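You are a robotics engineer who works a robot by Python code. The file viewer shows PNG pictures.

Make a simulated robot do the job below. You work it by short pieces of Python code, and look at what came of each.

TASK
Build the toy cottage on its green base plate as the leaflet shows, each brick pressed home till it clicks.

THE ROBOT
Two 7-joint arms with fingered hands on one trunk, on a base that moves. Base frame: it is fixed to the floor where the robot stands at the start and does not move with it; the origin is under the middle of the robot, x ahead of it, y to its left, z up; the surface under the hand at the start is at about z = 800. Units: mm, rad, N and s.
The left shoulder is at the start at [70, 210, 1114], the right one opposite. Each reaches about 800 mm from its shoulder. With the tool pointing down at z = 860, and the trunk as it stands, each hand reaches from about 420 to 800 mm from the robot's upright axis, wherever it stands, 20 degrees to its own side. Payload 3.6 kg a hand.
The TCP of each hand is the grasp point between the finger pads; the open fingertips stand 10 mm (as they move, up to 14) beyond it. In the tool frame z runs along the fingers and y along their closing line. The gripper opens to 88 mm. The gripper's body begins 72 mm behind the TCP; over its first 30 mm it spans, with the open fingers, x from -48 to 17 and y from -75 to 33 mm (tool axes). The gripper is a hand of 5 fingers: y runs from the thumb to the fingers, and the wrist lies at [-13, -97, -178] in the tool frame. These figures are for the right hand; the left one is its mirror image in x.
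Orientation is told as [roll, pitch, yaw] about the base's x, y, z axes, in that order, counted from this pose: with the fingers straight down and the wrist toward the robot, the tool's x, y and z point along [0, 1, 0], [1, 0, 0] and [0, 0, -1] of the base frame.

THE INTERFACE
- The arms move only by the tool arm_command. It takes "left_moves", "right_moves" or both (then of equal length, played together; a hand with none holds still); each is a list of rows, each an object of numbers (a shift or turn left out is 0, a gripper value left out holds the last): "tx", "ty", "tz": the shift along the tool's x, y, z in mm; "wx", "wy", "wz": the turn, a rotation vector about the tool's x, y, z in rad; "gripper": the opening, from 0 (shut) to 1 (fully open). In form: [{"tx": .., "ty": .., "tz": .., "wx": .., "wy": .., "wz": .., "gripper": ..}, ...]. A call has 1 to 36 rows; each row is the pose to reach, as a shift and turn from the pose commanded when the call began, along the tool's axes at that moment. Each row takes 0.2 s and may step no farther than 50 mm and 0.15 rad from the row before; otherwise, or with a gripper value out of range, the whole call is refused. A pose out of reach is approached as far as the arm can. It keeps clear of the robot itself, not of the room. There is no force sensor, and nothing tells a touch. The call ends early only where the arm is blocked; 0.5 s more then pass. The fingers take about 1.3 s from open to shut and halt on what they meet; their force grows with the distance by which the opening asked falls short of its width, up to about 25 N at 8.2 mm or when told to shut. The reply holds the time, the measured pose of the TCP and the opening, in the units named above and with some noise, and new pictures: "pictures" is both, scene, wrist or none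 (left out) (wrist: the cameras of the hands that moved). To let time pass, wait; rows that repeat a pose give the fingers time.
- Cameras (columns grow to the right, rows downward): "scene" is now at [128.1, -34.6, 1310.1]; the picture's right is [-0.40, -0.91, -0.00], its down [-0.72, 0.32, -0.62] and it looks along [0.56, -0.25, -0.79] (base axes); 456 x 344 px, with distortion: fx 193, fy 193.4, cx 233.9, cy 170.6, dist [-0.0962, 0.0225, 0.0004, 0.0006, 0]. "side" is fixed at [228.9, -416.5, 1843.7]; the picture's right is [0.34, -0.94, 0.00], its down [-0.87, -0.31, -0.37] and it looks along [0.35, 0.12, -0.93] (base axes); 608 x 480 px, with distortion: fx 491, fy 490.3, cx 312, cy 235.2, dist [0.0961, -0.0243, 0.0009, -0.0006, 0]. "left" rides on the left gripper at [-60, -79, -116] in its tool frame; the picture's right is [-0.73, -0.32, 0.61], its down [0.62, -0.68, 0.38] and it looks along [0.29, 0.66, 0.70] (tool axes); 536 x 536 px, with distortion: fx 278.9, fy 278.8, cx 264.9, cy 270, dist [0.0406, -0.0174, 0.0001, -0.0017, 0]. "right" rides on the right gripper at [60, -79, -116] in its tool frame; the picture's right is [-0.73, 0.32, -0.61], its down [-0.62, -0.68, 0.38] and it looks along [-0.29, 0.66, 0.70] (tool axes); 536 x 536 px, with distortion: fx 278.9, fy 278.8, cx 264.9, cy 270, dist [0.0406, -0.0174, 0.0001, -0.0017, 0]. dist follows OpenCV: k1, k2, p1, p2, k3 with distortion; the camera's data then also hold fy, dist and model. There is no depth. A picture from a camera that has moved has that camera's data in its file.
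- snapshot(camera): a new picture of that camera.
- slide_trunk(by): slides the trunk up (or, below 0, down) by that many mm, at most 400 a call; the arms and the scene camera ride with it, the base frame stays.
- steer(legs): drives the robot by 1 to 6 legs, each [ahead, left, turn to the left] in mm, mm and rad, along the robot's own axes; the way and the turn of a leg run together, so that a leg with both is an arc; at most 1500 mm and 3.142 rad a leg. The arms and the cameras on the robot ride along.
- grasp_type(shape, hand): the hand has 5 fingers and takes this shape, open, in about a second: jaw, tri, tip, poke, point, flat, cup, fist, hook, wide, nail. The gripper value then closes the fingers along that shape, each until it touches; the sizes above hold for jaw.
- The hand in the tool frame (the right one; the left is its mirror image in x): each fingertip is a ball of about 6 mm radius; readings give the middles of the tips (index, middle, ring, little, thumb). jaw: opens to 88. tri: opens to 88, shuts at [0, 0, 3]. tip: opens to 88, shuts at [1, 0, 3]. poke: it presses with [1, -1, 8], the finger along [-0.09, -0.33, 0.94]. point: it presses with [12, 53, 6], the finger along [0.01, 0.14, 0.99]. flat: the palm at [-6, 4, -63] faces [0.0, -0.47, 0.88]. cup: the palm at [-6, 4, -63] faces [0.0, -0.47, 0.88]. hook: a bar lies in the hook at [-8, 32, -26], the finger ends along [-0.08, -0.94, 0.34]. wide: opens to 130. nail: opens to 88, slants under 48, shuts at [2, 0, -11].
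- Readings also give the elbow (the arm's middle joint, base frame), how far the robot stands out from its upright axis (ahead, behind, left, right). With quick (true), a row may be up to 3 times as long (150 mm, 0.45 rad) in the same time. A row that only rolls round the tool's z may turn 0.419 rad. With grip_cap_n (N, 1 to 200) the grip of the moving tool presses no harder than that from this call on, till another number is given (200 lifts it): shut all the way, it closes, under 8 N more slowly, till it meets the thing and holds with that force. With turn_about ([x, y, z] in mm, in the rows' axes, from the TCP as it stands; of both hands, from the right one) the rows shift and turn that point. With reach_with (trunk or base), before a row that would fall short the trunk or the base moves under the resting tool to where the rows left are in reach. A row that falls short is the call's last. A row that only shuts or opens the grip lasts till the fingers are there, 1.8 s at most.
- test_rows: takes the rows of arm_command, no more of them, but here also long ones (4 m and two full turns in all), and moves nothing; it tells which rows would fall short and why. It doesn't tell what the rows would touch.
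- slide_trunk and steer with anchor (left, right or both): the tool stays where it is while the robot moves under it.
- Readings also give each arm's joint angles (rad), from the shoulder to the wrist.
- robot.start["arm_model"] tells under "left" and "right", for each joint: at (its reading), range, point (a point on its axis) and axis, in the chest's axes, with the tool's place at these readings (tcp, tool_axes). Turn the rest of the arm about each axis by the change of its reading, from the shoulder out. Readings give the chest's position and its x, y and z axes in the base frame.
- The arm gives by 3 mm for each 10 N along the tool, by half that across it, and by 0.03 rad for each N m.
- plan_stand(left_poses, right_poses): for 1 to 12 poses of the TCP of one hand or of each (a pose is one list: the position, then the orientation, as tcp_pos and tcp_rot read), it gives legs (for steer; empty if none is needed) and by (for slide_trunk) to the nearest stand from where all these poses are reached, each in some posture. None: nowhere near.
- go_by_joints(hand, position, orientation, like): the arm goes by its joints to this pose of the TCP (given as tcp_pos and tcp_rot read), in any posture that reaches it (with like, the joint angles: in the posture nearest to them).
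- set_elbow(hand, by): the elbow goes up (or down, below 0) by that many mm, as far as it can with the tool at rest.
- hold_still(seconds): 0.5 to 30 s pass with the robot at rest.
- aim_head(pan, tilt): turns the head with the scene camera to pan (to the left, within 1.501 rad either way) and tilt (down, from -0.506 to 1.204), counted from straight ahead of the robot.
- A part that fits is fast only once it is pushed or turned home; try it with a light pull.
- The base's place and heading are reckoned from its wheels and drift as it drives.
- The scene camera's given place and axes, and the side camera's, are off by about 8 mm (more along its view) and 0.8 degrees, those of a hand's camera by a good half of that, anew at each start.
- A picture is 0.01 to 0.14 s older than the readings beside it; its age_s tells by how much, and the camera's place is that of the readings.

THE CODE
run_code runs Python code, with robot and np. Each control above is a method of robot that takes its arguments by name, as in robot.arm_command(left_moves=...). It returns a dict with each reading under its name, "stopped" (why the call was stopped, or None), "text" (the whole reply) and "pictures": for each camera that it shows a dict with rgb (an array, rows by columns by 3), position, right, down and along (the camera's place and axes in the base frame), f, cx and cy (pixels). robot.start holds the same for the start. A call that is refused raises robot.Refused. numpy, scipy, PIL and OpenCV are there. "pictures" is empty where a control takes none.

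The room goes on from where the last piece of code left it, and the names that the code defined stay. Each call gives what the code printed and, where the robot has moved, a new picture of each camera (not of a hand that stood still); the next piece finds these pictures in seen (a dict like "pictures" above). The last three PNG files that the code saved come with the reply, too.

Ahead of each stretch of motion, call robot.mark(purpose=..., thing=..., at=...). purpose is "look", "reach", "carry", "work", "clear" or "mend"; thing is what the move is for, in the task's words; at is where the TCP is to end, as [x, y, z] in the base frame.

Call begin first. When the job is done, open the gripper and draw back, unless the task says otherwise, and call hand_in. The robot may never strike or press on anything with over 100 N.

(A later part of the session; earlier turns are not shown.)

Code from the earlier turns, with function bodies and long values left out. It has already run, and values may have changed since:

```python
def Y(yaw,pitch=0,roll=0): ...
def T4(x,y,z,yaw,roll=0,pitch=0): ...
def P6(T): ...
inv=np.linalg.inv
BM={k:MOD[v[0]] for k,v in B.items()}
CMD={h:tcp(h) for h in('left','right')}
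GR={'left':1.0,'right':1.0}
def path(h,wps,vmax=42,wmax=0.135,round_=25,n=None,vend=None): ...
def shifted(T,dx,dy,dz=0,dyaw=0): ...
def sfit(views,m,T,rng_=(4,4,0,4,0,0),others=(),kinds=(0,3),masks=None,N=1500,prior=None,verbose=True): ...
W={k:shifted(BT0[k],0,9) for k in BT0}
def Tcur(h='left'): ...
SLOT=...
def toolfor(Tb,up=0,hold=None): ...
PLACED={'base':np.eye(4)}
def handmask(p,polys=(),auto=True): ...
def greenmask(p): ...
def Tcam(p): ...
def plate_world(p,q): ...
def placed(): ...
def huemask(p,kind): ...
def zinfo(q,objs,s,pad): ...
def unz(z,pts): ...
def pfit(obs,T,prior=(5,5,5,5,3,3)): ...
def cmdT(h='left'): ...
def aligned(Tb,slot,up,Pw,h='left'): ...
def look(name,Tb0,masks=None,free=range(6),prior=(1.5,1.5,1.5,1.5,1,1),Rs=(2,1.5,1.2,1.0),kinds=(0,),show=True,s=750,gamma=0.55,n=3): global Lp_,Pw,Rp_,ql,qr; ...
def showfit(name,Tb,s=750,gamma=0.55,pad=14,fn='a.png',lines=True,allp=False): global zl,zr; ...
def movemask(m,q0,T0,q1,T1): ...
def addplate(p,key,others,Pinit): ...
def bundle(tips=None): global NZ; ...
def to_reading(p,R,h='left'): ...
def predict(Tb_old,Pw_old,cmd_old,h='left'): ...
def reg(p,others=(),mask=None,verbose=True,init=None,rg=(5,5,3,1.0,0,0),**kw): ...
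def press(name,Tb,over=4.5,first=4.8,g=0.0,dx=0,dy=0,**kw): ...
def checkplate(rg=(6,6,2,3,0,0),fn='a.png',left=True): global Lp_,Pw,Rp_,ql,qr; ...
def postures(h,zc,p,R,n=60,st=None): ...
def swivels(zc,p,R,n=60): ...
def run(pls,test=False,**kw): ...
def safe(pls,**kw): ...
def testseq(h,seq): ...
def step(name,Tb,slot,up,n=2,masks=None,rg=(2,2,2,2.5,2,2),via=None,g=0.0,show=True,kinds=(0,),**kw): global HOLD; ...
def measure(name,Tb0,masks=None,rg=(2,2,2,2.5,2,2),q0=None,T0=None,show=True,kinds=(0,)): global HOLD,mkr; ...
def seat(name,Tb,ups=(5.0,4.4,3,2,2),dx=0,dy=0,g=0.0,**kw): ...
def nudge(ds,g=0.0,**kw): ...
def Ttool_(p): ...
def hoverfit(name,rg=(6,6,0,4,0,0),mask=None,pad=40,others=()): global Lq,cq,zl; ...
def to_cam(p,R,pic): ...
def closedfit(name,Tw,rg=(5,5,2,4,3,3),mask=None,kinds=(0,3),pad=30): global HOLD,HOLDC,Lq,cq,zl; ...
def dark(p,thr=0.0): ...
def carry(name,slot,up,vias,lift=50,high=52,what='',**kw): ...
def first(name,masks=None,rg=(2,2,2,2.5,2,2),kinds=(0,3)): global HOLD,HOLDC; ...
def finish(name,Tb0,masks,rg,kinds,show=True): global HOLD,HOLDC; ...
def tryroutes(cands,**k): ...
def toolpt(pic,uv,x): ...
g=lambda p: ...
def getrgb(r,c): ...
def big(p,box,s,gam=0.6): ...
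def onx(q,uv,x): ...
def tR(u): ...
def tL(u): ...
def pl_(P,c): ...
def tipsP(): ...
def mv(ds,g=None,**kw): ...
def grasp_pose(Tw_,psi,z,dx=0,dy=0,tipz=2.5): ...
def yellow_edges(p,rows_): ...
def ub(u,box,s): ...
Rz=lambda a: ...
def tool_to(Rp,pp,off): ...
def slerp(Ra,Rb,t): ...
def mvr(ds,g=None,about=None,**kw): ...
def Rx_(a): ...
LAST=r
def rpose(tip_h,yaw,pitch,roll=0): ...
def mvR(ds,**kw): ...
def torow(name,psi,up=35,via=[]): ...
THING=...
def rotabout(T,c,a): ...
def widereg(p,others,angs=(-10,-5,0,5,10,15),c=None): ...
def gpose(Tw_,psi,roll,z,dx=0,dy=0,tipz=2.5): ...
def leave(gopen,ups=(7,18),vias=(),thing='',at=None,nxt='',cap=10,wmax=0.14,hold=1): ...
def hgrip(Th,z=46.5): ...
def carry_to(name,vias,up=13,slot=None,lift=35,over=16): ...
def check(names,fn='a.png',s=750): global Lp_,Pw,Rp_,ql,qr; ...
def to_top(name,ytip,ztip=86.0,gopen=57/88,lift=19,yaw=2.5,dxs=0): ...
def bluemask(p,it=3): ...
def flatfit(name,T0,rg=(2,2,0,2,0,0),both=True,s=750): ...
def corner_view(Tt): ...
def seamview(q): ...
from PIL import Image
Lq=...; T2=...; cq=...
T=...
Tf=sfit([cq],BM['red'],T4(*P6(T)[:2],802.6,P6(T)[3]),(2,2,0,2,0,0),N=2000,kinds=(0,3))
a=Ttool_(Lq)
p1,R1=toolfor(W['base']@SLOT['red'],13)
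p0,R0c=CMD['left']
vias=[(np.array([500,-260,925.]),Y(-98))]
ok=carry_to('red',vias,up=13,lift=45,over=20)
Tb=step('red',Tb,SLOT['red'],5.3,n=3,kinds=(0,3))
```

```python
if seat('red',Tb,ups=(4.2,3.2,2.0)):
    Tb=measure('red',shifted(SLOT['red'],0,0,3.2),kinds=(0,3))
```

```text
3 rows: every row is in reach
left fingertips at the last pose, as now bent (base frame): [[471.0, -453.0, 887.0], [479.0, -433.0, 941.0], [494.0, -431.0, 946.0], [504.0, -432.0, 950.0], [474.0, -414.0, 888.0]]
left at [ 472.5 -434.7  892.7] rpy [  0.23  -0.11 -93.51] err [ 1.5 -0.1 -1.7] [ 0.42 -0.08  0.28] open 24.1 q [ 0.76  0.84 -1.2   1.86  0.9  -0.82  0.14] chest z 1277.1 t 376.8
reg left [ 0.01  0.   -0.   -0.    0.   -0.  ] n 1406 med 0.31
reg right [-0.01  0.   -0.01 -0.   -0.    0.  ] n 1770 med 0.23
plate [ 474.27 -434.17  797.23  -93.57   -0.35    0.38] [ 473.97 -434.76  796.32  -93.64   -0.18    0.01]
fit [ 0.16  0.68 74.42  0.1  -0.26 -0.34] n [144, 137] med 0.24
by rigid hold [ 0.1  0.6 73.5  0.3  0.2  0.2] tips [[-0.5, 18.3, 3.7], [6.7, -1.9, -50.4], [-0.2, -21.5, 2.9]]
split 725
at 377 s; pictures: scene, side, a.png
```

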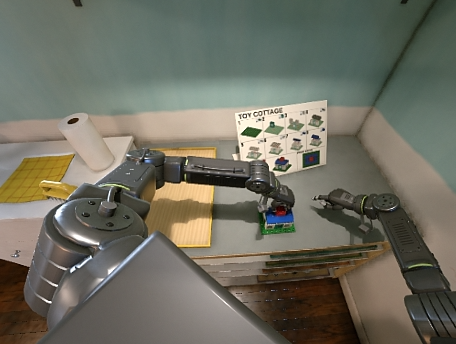

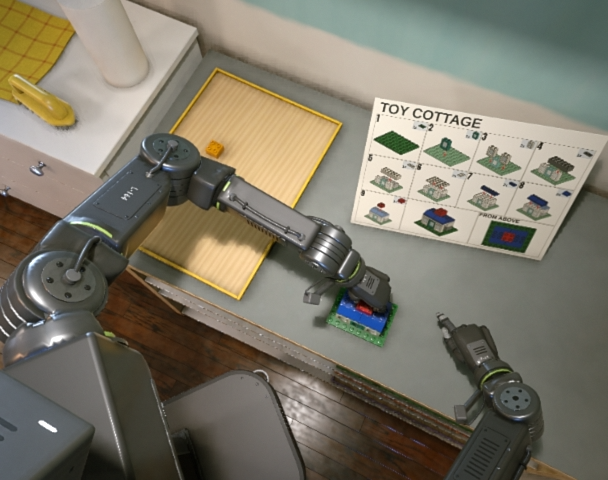

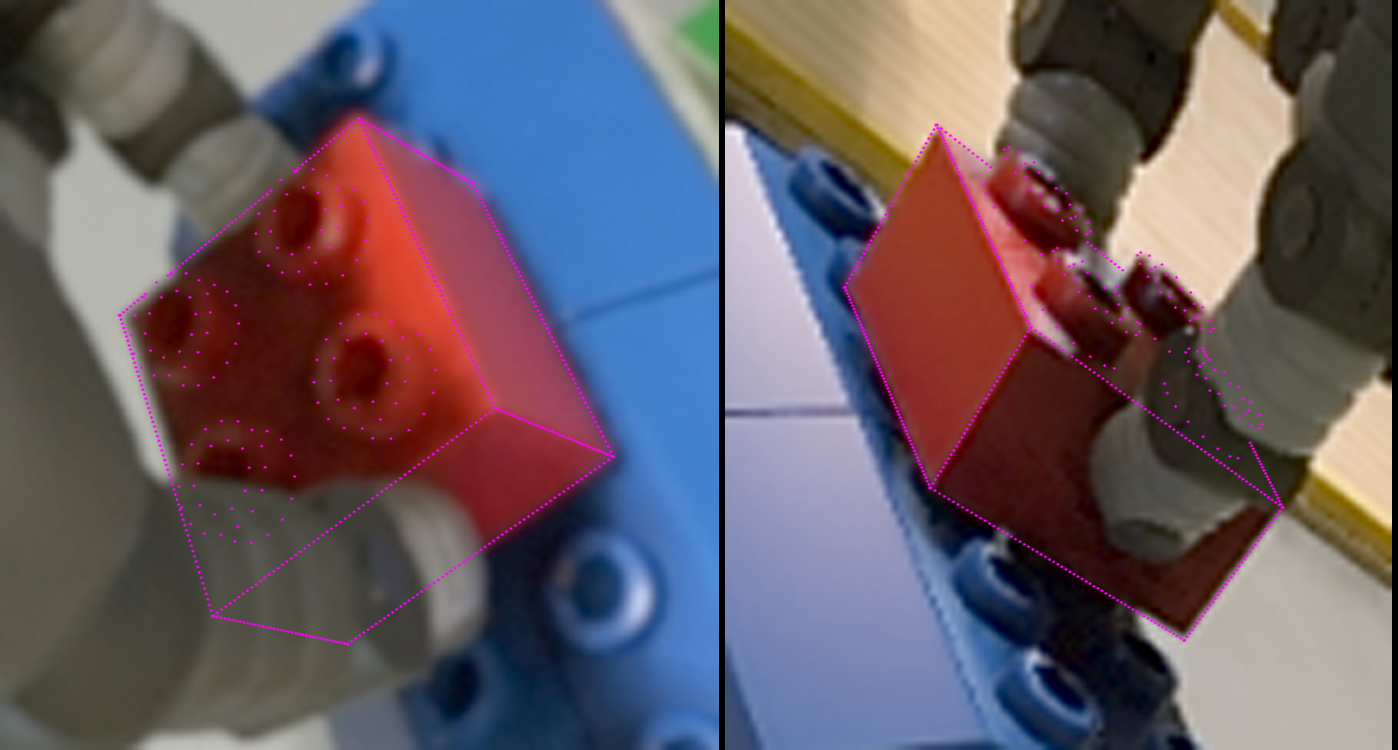

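```python
if mv([(-0.1,-0.6,1.5),(-0.15,-0.9,1.2),(-0.15,-0.9,-0.2)]):
    Tb=measure('red',shifted(SLOT['red'],0,0,3.5),kinds=(0,3))
```

```text
3 rows: every row is in reach
left fingertips at the last pose, as now bent (base frame): [[471.0, -453.0, 887.0], [479.0, -433.0, 941.0], [493.0, -431.0, 946.0], [503.0, -432.0, 950.0], [473.0, -414.0, 888.0]]
left at [ 472.8 -434.4  891.8] rpy [  0.23   0.   -93.51] err [ 2.7 -0.  -2.5] [ 0.53 -0.08  0.28] open 23.6 q [ 0.75  0.84 -1.2   1.86  0.9  -0.82  0.14] chest z 1277.1 t 377.7
reg left [ 0.02  0.   -0.   -0.    0.   -0.01] n 1423 med 0.28
reg right [-0.  0. -0. -0. -0. -0.] n 1762 med 0.23
plate [ 473.53 -434.13  797.42  -93.46   -0.46    0.36] [ 474.   -434.86  796.4   -93.63   -0.16    0.01]
fit [-0.11 -0.19 73.79  0.09 -0.22 -0.03] n [129, 136] med 0.24
by rigid hold [-0.2  1.6 73.3 -0.  -0.2 -0.2] tips [[-0.5, 18.3, 3.7], [6.7, -1.9, -50.4], [-0.2, -21.5, 2.9]]
split 719
at 378 s; pictures: scene, side, a.png
```

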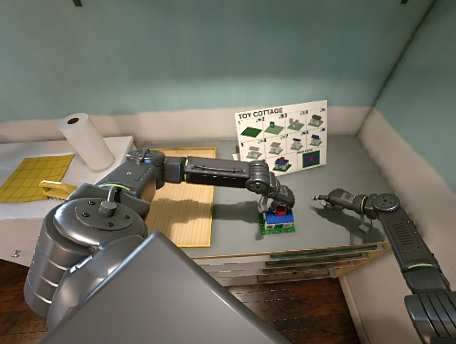

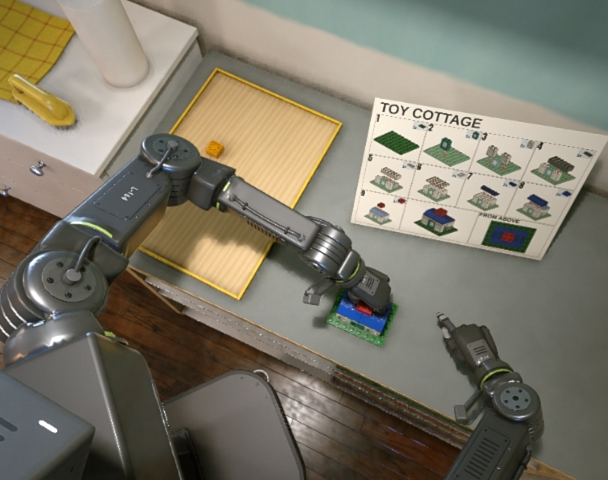

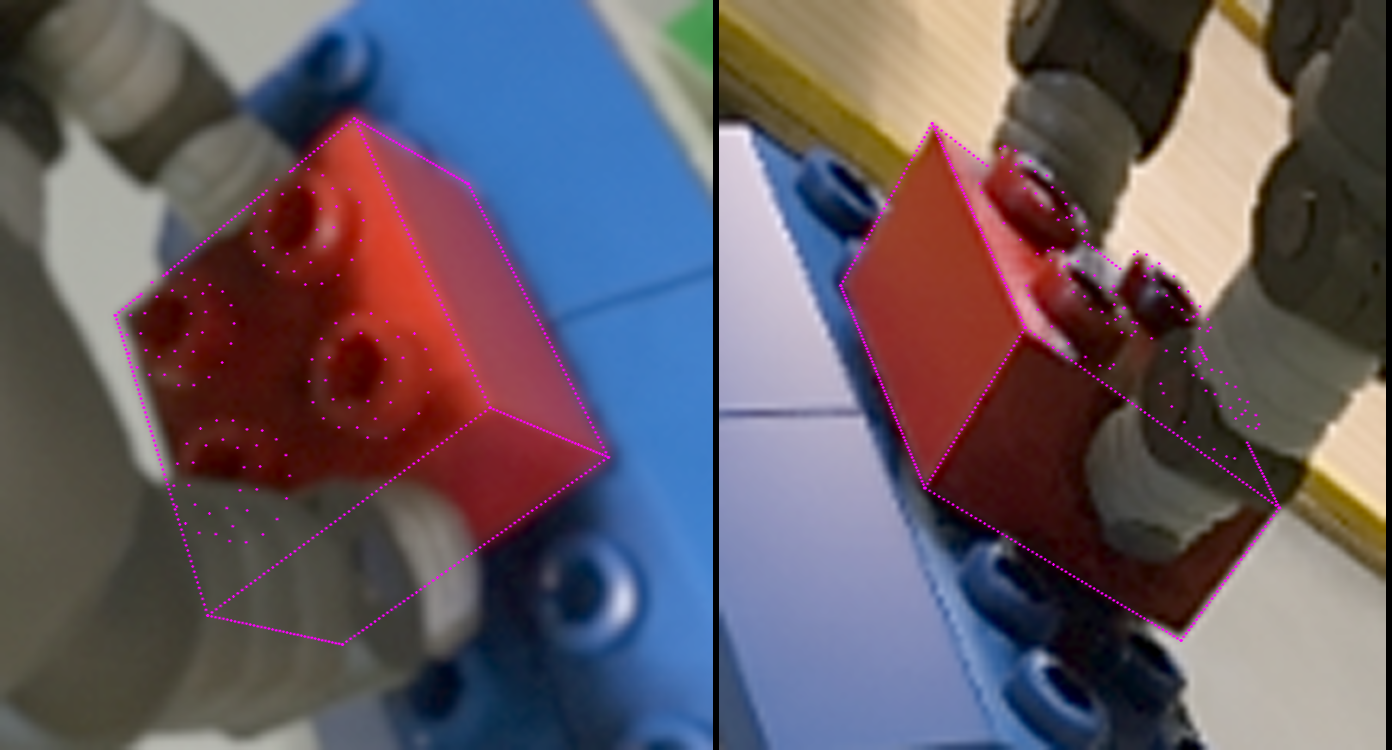

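```python
print(tipsP()[[0,4]].round(1))
if to_top('red',0,ztip=105.5,gopen=42/88,lift=21):
    Tb=measure('red',shifted(SLOT['red'],0,0,3.5),kinds=(0,3))
    print(tipsP()[[0,4]].round(1))
```

```text
[[ 19.6  -1.   87. ]
 [-20.2  -0.8  87.4]]
7 rows: every row is in reach
left fingertips at the last pose, as now bent (base frame): [[473.0, -453.0, 905.0], [481.0, -433.0, 959.0], [495.0, -431.0, 964.0], [505.0, -431.0, 968.0], [474.0, -414.0, 906.0]]
left at [ 473.2 -435.2  907.7] rpy [ -0.29  -0.11 -91.16] err [ 1.6 -0.7 -4.2] [-0.07 -0.19  0.13] open 10.4 q [ 0.77  0.85 -1.18  1.89  0.89 -0.86  0.21] chest z 1277.0 t 380.8
reg left [ 0.04 -0.   -0.01 -0.    0.01 -0.01] n 1414 med 0.29
reg right [-0.01 -0.   -0.01 -0.   -0.    0.  ] n 1775 med 0.25
plate [ 473.83 -434.43  798.2   -93.6    -0.41    0.51] [ 474.2  -434.84  796.38  -93.64   -0.16   -0.  ]
fit [-0.09 -0.23 73.85  0.19  0.01  0.55] n [157, 160] med 0.19
by rigid hold [ 0.1 -0.3 88.9  2.6 -0.8 -0.3] tips [[-0.6, 9.1, 2.6], [7.1, -3.0, -40.2], [0.0, -11.0, 1.5]]
split 730
[[ 11.5   0.3 104.4]
 [ -8.6   0.  105.3]]
at 381 s; pictures: scene, left, side, a.png
```

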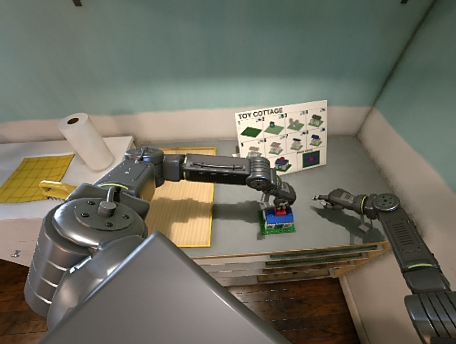

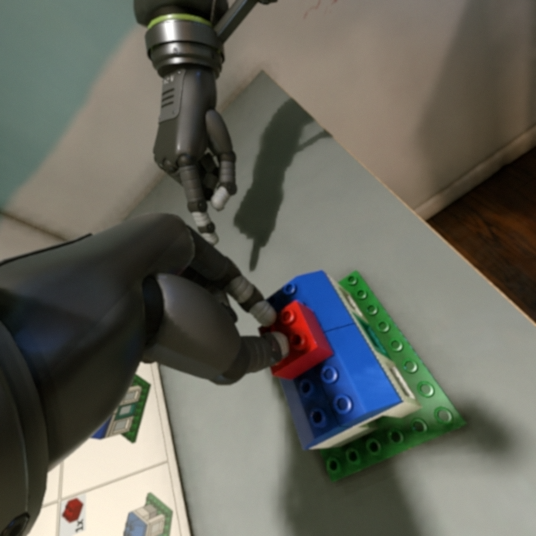

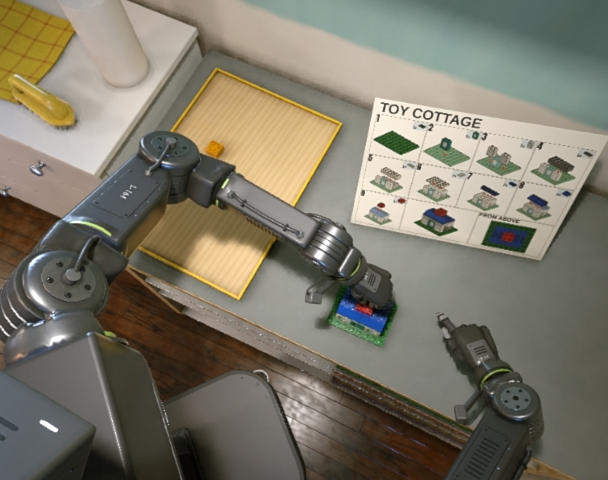

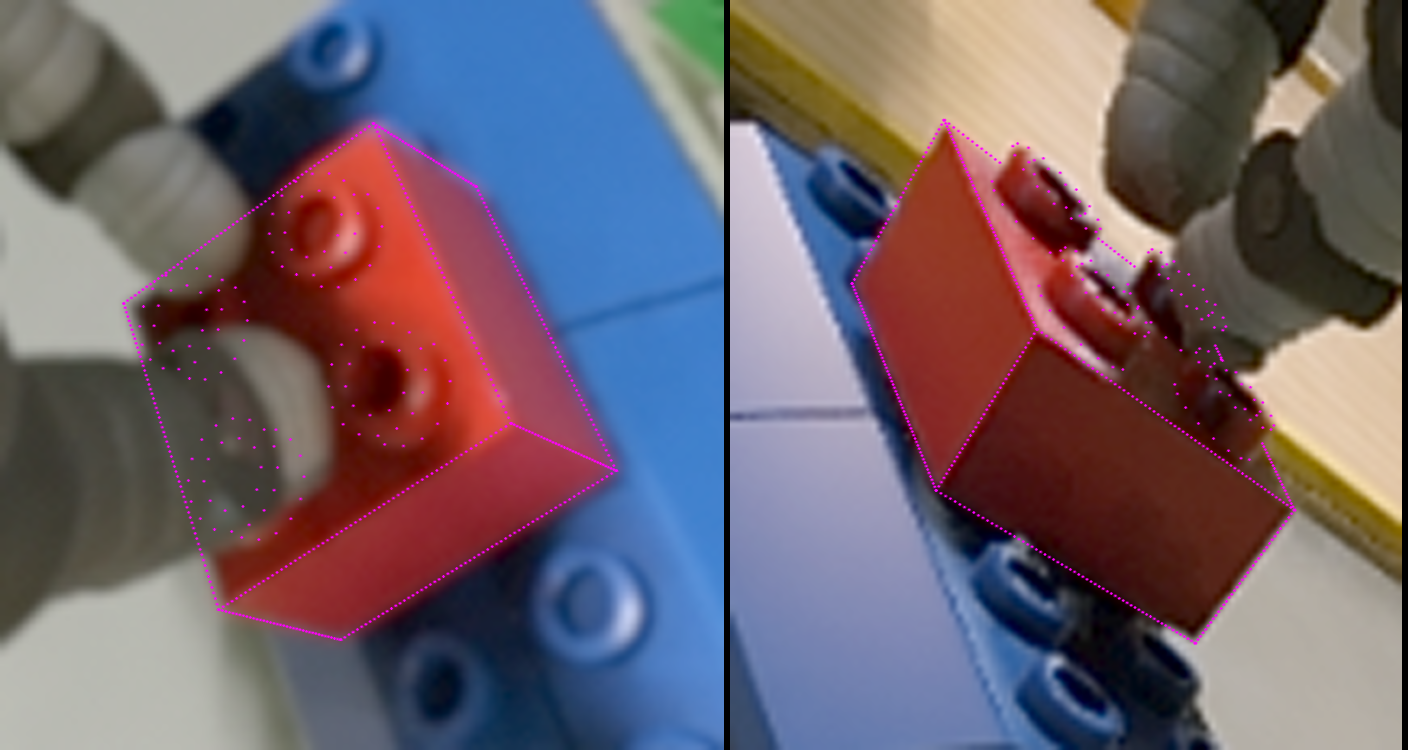

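```python
robot.mark(purpose='work',thing=THING['red'],at=(CMD['left'][0]-[0,0,20]).round(0).tolist())
if mv([(-0.6,0,-2.5),(-0.8,0,-5.5),(-0.8,0,-8.5),(-0.8,0,-10.5)],g=5/88):
    Tb=measure('red',shifted(SLOT['red'],0,0,2),kinds=(0,3),rg=(2,2,2.5,2.5,3,3))
    print(tipsP()[[0,4]].round(1))
```

```text
4 rows: every row is in reach
left fingertips at the last pose, as now bent (base frame): [[472.0, -443.0, 895.0], [480.0, -431.0, 938.0], [495.0, -429.0, 945.0], [504.0, -428.0, 950.0], [473.0, -423.0, 896.0]]
left at [ 472.3 -434.8  903.5] rpy [ -0.17  -0.17 -91.16] err [ 0.7 -1.2  2.1] [-0.13 -0.3   0.13] open 2.5 q [ 0.76  0.84 -1.18  1.88  0.89 -0.85  0.2 ] chest z 1276.9 t 381.8
reg left [ 0.01  0.   -0.   -0.    0.    0.  ] n 1435 med 0.31
reg right [-0.01  0.01 -0.01 -0.   -0.   -0.  ] n 1781 med 0.23
plate [ 472.77 -434.06  796.27  -93.47   -0.48    0.53] [ 474.23 -434.16  795.51  -93.64   -0.17   -0.04]
fit [-0.06 -0.28 72.66  0.22 -1.53 -5.11] n [161, 161] med 0.22
by rigid hold [-0.1 -0.1 71.6  0.1  0.2  0.5] tips [[-1.1, 7.9, 4.0], [7.1, -2.5, -39.3], [0.1, -9.2, 3.5]]
split 756
[[ 9.3 -0.9 98.9]
 [-7.9 -0.4 99.2]]
at 382 s; pictures: scene, left, side, a.png
```

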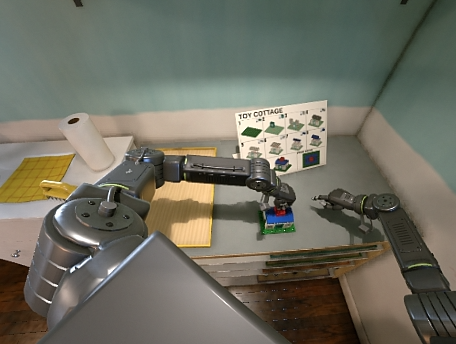

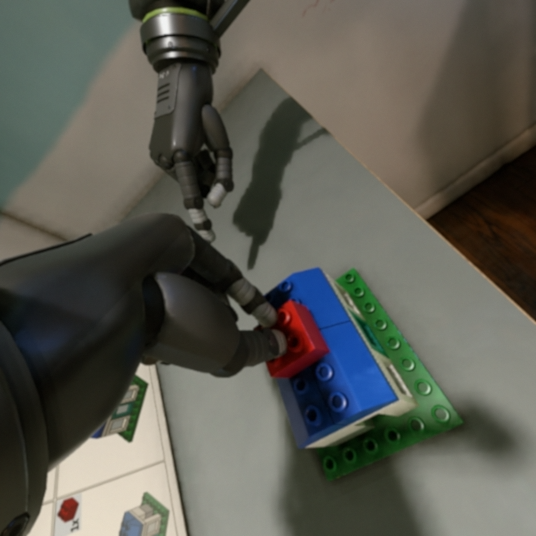

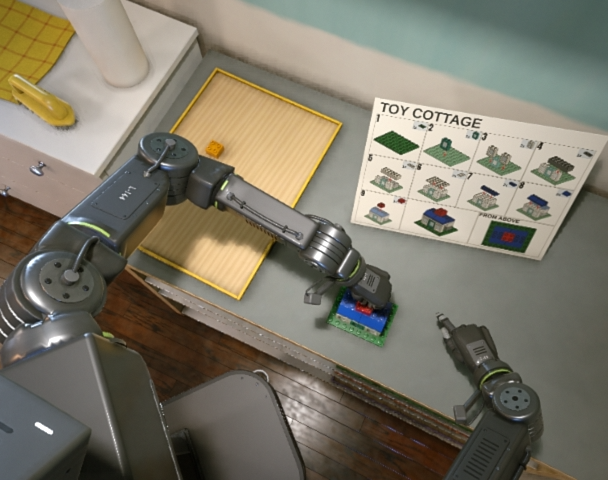

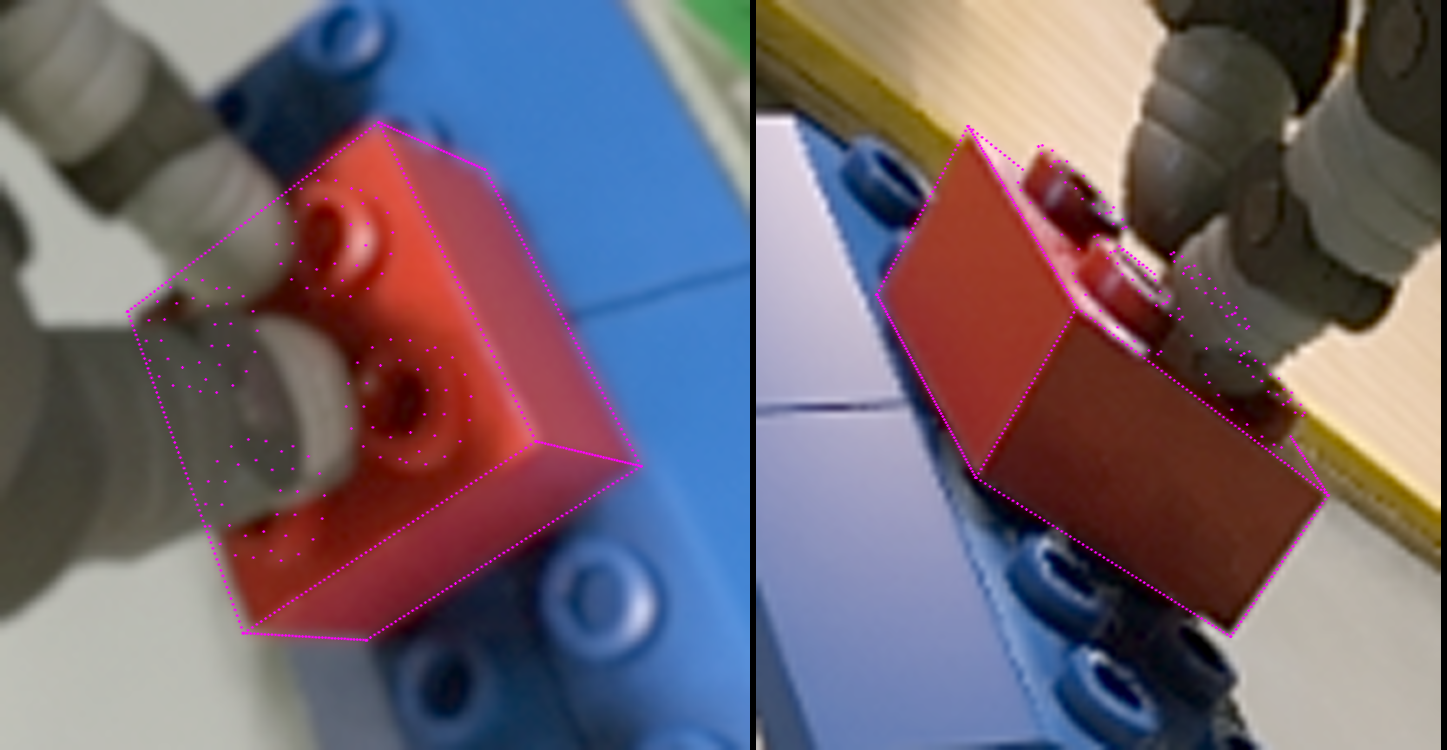

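```python
if mv([(0,-1.5,-1.0),(0,-2.5,-3.5),(0,-2.5,-6.5),(0,-2.5,-8.5)],g=5/88):
    Tb=measure('red',shifted(SLOT['red'],0,0,1),kinds=(0,3),rg=(2,2,2.5,2.5,4,6))
    print(tipsP()[[0,4]].round(1))
```

```text
4 rows: every row is in reach
left fingertips at the last pose, as now bent (base frame): [[469.0, -442.0, 886.0], [478.0, -431.0, 929.0], [492.0, -429.0, 937.0], [502.0, -428.0, 942.0], [472.0, -425.0, 887.0]]
left at [ 471.6 -434.   901.8] rpy [  0.11  -0.23 -91.27] err [ 2.6 -0.6  8.9] [-0.2  -0.59  0.02] open 7.5 q [ 0.77  0.84 -1.2   1.88  0.87 -0.84  0.22] chest z 1276.9 t 383.2
reg left [ 0.02 -0.   -0.   -0.    0.   -0.  ] n 1446 med 0.26
reg right [-0.    0.   -0.01 -0.   -0.    0.  ] n 1770 med 0.22
plate [ 472.92 -433.19  795.73  -93.53   -0.43    0.57] [ 472.82 -435.09  796.43  -93.59   -0.23   -0.02]
fit [-0.13 -0.18 70.57  0.02  1.    0.32] n [158, 125] med 0.22
by rigid hold [ 0.  -0.9 71.5  0.1 -1.3 -5.2] tips [[-1.2, 8.2, 2.8], [7.7, -3.1, -41.6], [1.1, -7.4, 0.9]]
split 724
[[ 9.2 -2.6 97.1]
 [-6.5 -0.9 98.9]]
at 383 s; pictures: scene, left, side, a.png
```

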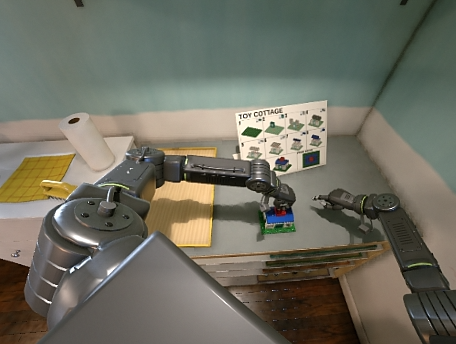

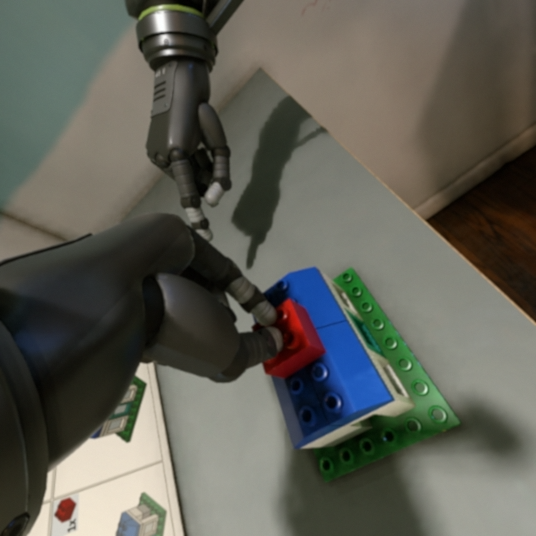

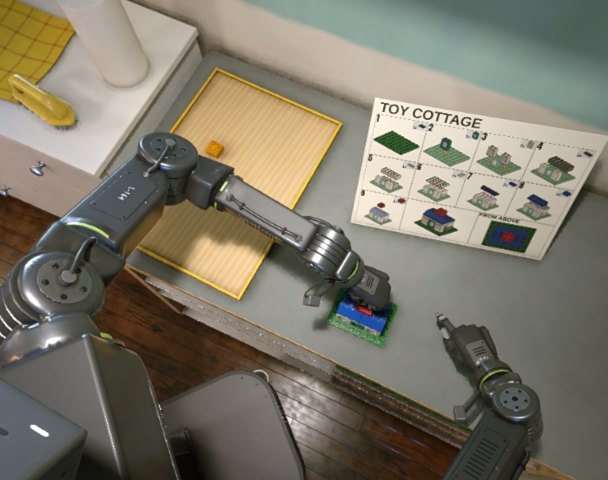

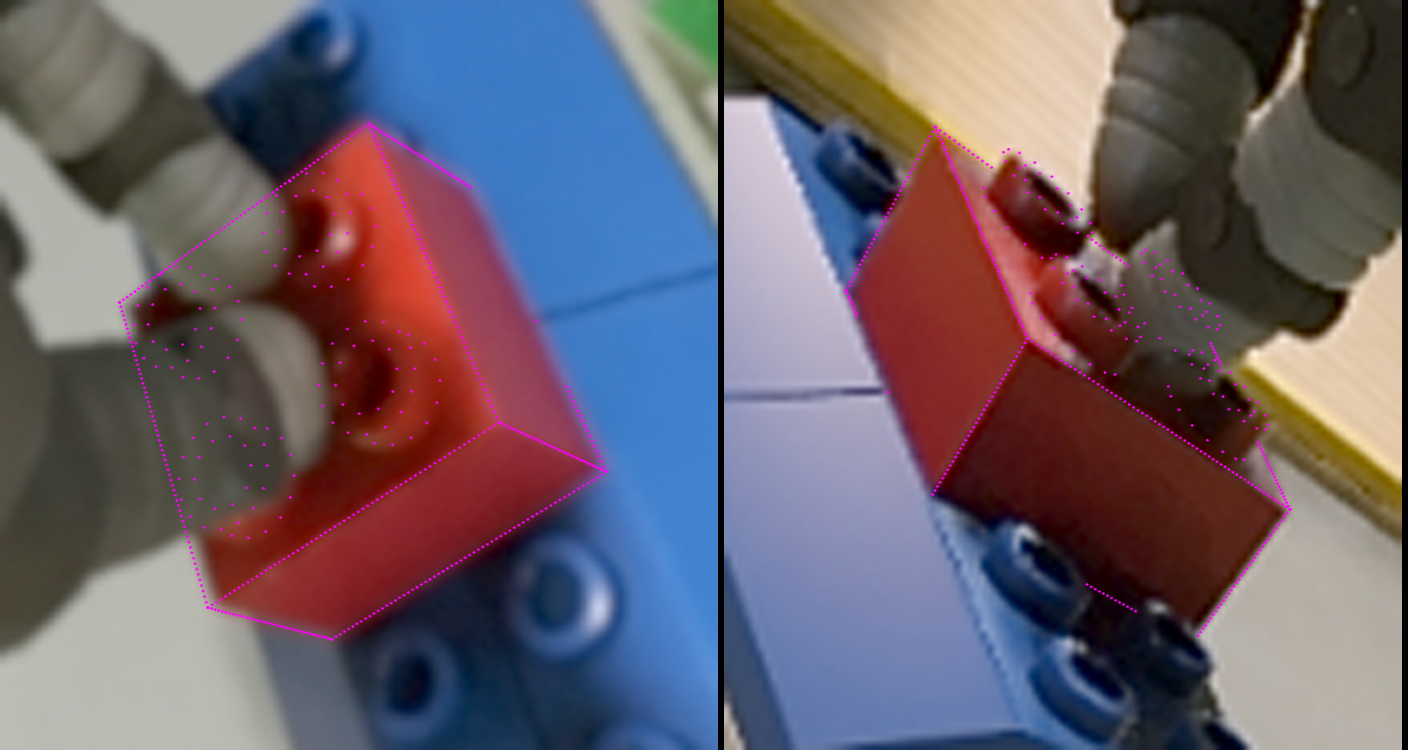

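```python
robot.mark(purpose='clear',thing=THING['red'],at=(CMD['left'][0]+[0,0,38]).round(0).tolist())
PLACED['red']=SLOT['red'].copy()
if mv([(0,1.5,7),(0,2.5,15),(0,2.5,26),(0,2.5,38)],g=5/88):
    check([k for k in PLACED if k!='base'],s=800)
```

```text
4 rows: every row is in reach
left fingertips at the last pose, as now bent (base frame): [[472.0, -444.0, 924.0], [481.0, -432.0, 970.0], [495.0, -429.0, 977.0], [504.0, -428.0, 982.0], [474.0, -428.0, 927.0]]
left at [ 472.9 -434.7  928.9] rpy [ -0.4    0.06 -91.21] err [ 1.1 -0.8 -2. ] [ 0.1  -0.08  0.07] open 5.2 q [ 0.8   0.87 -1.18  1.94  0.92 -0.89  0.23] chest z 1276.1 t 384.7
reg left [ 0.    0.01 -0.01 -0.    0.    0.  ] n 1640 med 0.34
reg right [-0.  0. -0. -0. -0.  0.] n 1917 med 0.24
[ 476.1 -432.2  796.2  -92.9   -0.1    0.5] [ 475.8 -432.   796.   -93.    -0.1   -0.1]
door fit [ -0.88 -23.7    6.26   1.28   0.53   0.68] n [56, 69] med 0.13
winR fit [-32.08 -24.1    7.09 179.88  -0.19  -0.31] n [103, 90] med 0.14
winL fit [ 32.07 -23.9    6.84 179.78  -1.51  -1.51] n [87, 129] med 0.22
grey fit [ 0.13 15.7   6.01  0.26 -0.26 -0.56] n [42, 44] med 0.11
white fit [  0.06  15.74  24.66 180.31   0.4    1.34] n [39, 61] med 0.12
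plN fit [-24.4    1.17  43.88 180.13  -0.29  -3.52] n [100, 20] med 0.16
plF fit [23.5   0.02 44.64  1.05 -0.74  0.55] n [45, 109] med 0.17
s4 fit [-23.99  16.38  51.17 179.81  -1.46  -0.  ] n [118, 0] med 0.14
s2 fit [ 23.69  15.98  51.17 180.87   0.04  -0.22] n [46, 74] med 0.16
s3 fit [ 24.1  -16.03  51.27  -0.36  -1.05  -0.05] n [111, 187] med 0.21
s1 fit [-23.95 -16.12  51.45  -0.16  -0.64  -0.53] n [174, 141] med 0.24
red fit [-0.04 -0.08 70.45  0.04  0.53 -0.04] n [157, 128] med 0.17
at 385 s; pictures: scene, left, side, a.png
```

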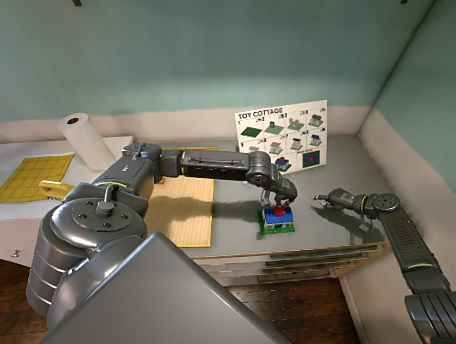

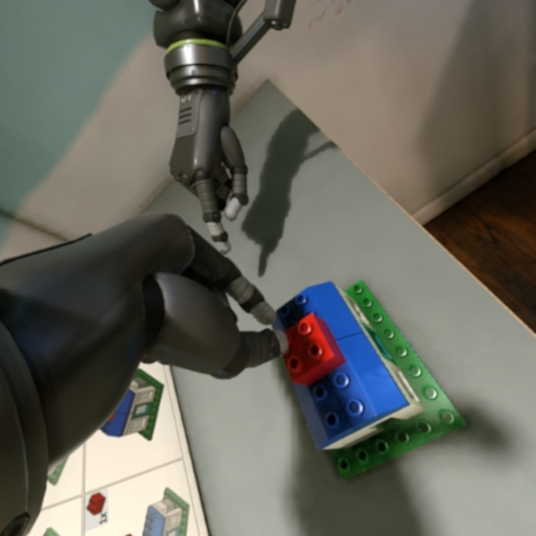

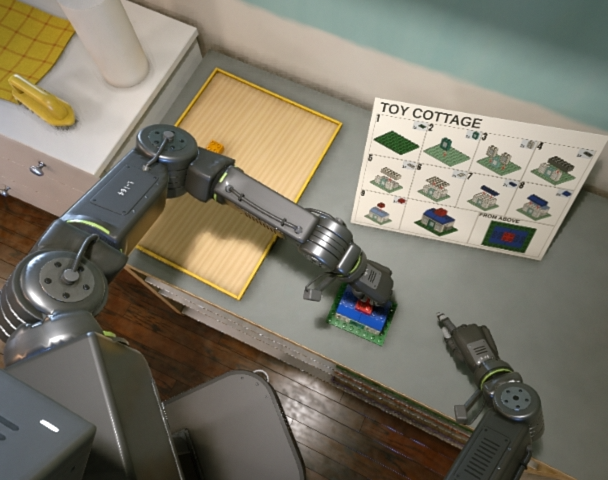

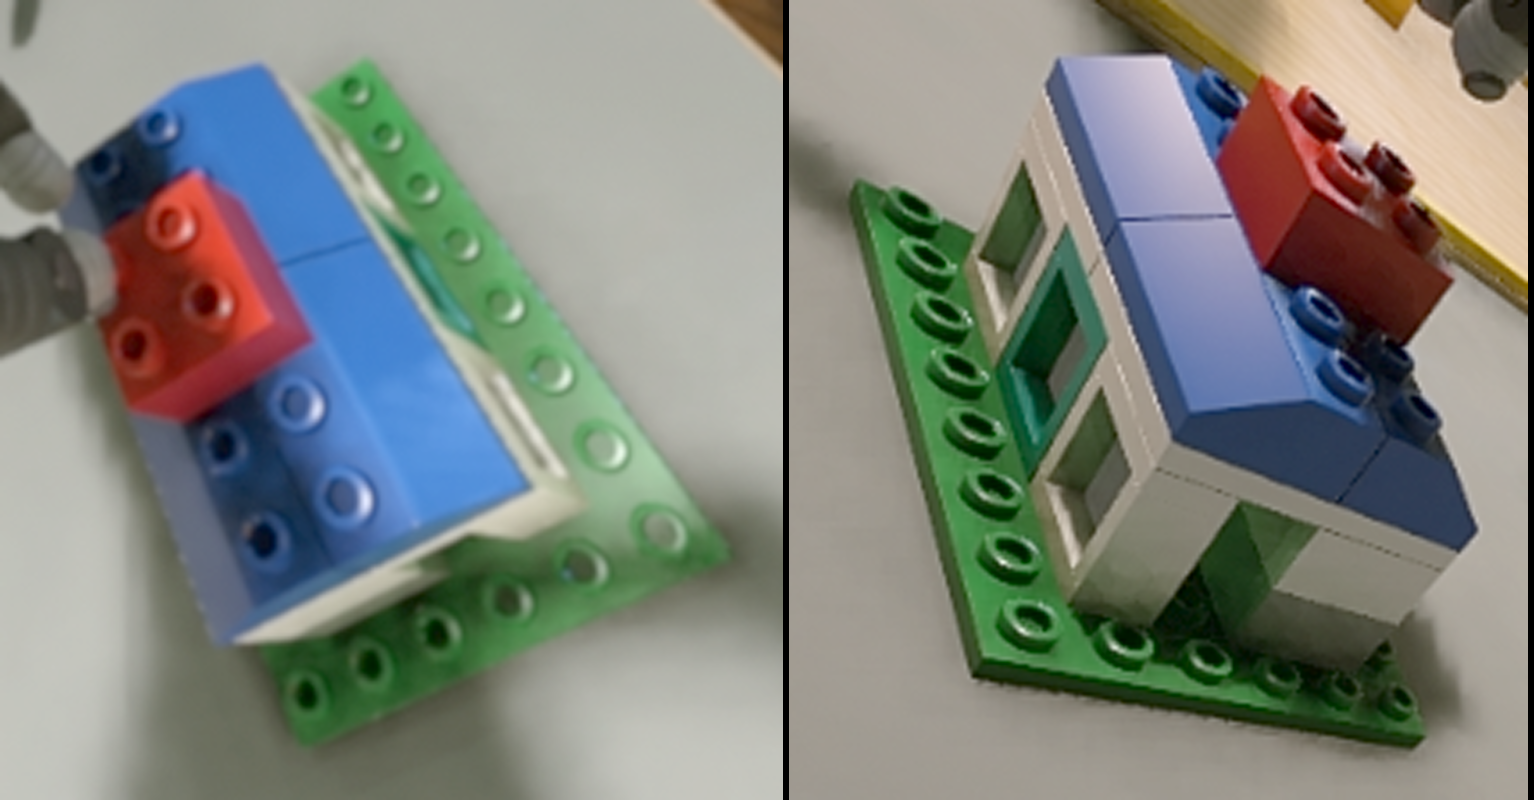

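```python
import cv2
cs=np.mean([robot.snapshot(camera='side')['pictures']['side']['rgb'].astype(float) for _ in range(6)],0)
lf=cs[90:265,345:608]; hs=cs[270:355,315:410]
A=cv2.resize(lf,None,fx=5,fy=5,interpolation=cv2.INTER_LANCZOS4).clip(0,255).astype(np.uint8)
Image.fromarray(A).save('a.png')
ls=np.mean([robot.snapshot(camera='left')['pictures']['left']['rgb'].astype(float) for _ in range(4)],0)
B=cv2.resize(np.rot90(ls[360:536,20:220],-1).copy(),None,fx=4,fy=4,interpolation=cv2.INTER_LANCZOS4).clip(0,255).astype(np.uint8)
Image.fromarray(B).save('b.png')
print(CMD['right'][0].round(1),CMD['right'][1].round(2),GR, LAST['right_tcp_rot'] if 'right_tcp_rot' in LAST else '')
pL,RL=CMD['left']; pR,RR=CMD['right']
plL=path('left',[(pL+[0,15,35],RL,0.5),(np.array([480,-250,1000.]),Y(-80),1.0)],n=9)
plR=path('right',[(pR+[-5,-5,40],RR,GR['right']),(pR+[-50,-10,110],RR,1.0)],n=9)
r=run({'left':plL,'right':plR},test=True)
```

```text
[ 472.3 -616.6  869.1] [[-0.61  0.75  0.25]
 [ 0.79  0.61  0.11]
 [-0.07  0.26 -0.96]] {'left': 0.056818181818181816, 'right': 1.0} [-0.072, -0.266, 0.68]
9 rows: every row is in reach
left fingertips at the last pose, as now bent (base frame): [[482.0, -260.0, 993.0], [487.0, -246.0, 1039.0], [500.0, -241.0, 1045.0], [510.0, -239.0, 1050.0], [479.0, -242.0, 995.0]]
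right fingertips at the last pose, as now bent (base frame): [[455.0, -585.0, 992.0], [411.0, -640.0, 1024.0], [417.0, -652.0, 1029.0], [422.0, -660.0, 1033.0], [427.0, -600.0, 1007.0]]
at 385 s; pictures: scene, side, a.png, b.png
```

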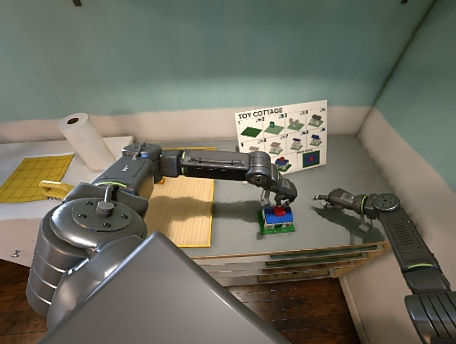

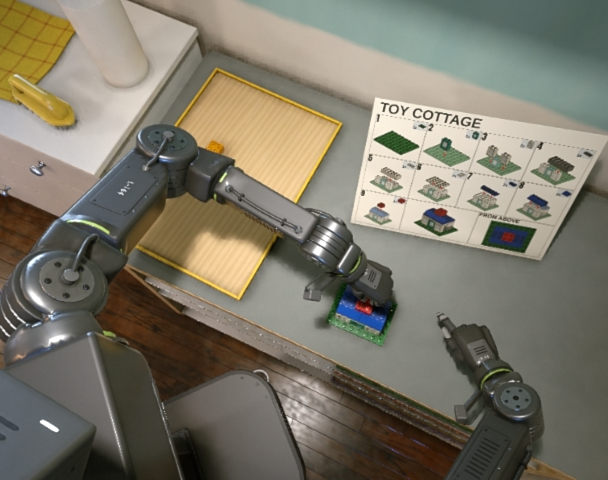

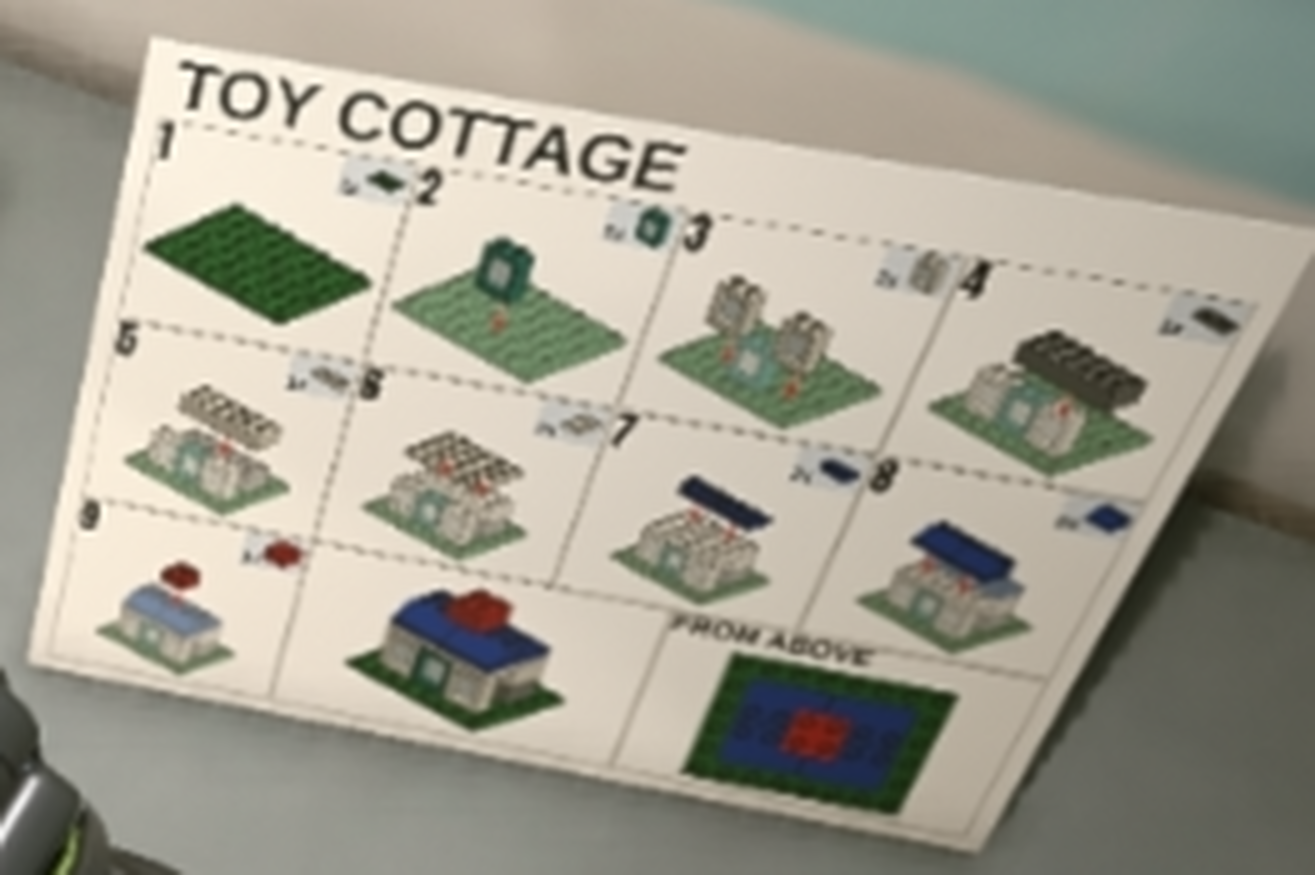

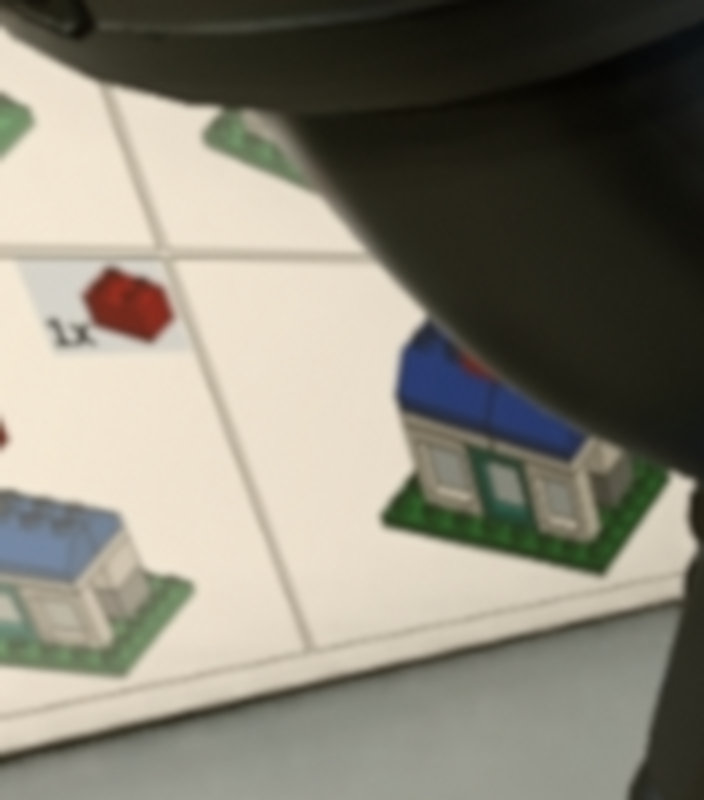

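```python
robot.mark(purpose='clear',thing='toy cottage',at=[480,-250,1000])
ok=safe({'left':plL,'right':plR},grip_cap_n=200)
print(ok)
cs=np.mean([robot.snapshot(camera='side')['pictures']['side']['rgb'].astype(float) for _ in range(4)],0)
A=cv2.resize(cs[265:365,305:420],None,fx=7,fy=7,interpolation=cv2.INTER_LANCZOS4).clip(0,255).astype(np.uint8)
Image.fromarray(A).save('a.png')
```

```text
9 rows: every row is in reach
left fingertips at the last pose, as now bent (base frame): [[482.0, -260.0, 993.0], [487.0, -246.0, 1039.0], [500.0, -241.0, 1045.0], [510.0, -239.0, 1050.0], [479.0, -242.0, 995.0]]
right fingertips at the last pose, as now bent (base frame): [[455.0, -585.0, 992.0], [411.0, -640.0, 1024.0], [417.0, -652.0, 1029.0], [422.0, -660.0, 1033.0], [427.0, -600.0, 1007.0]]
left at [ 481.9 -251.7  998.1] rpy [  0.23  -0.11 -80.04] err [ 1.9 -1.7 -1.9] [-0.07 -0.25 -0.04] open 84.9 q [ 0.64  1.62 -1.09  2.46  0.94 -0.65  0.47] chest z 1276.5 t 387.0
right at [ 420.9 -624.4  979.5] rpy [ -4.13 -15.13  38.96] err [-1.4  2.2  0.4] [-0.13 -0.1  -0.1 ] open 0.0 q [ 0.93  0.5  -0.97  1.3   1.68 -1.03 -1.06] chest z 1276.5 t 387.0
True
at 387 s; pictures: scene, right, left, side, a.png
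```

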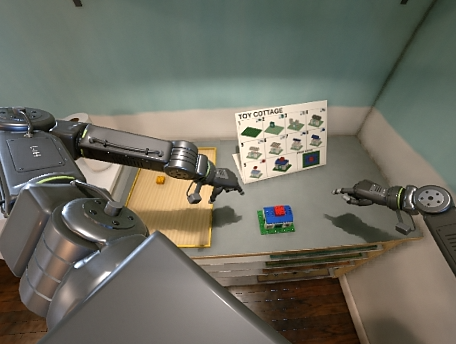

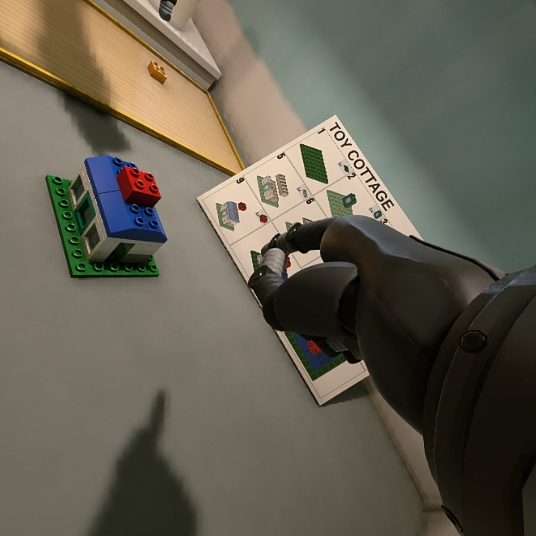

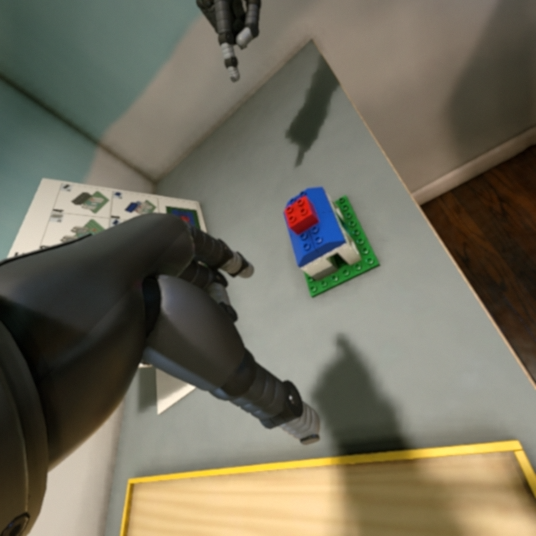

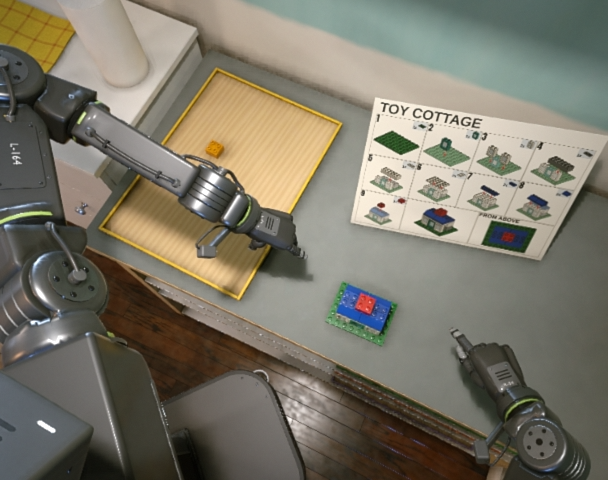

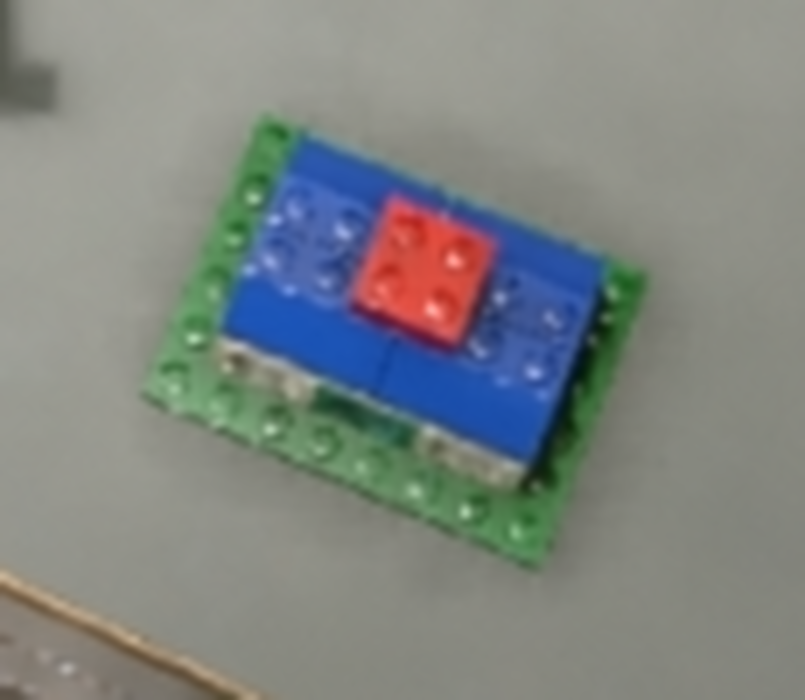

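```python
robot.mark(purpose='clear',thing='toy cottage',at=CMD['right'][0].round(0).tolist())
r=robot.grasp_type(shape='jaw',hand='right'); LAST.update({k:v for k,v in r.items() if k!='pictures'})
print(r['stopped'],{k:r[k] for k in r if 'open' in k or 'gripper' in k})
check(['red','s1','s2','s3'],s=700)
```

```text
None {'left_opening': 81.9, 'right_opening': 82.0}
reg left [ 0.1   0.14  0.01 -0.02  0.01  0.  ] n 1788 med 0.35
reg right [-0.03  0.05 -0.02 -0.01 -0.01 -0.  ] n 2075 med 0.2
[ 476.2 -431.6  795.8  -92.9   -0.5    0.7] [ 475.9 -431.9  796.6  -93.    -0.1   -0.2]
red fit [ 0.21 -0.33 70.14  0.31  0.2  -0.91] n [142, 147] med 0.26
s1 fit [-24.01 -16.06  51.49  -0.49   0.1   -0.94] n [181, 145] med 0.3
s2 fit [ 23.96  16.07  51.41 180.02  -1.66  -0.13] n [59, 123] med 0.13
s3 fit [ 24.18 -16.    51.08  -0.3   -0.59  -0.47] n [75, 173] med 0.21
at 388 s; pictures: scene, right, side, a.png
```

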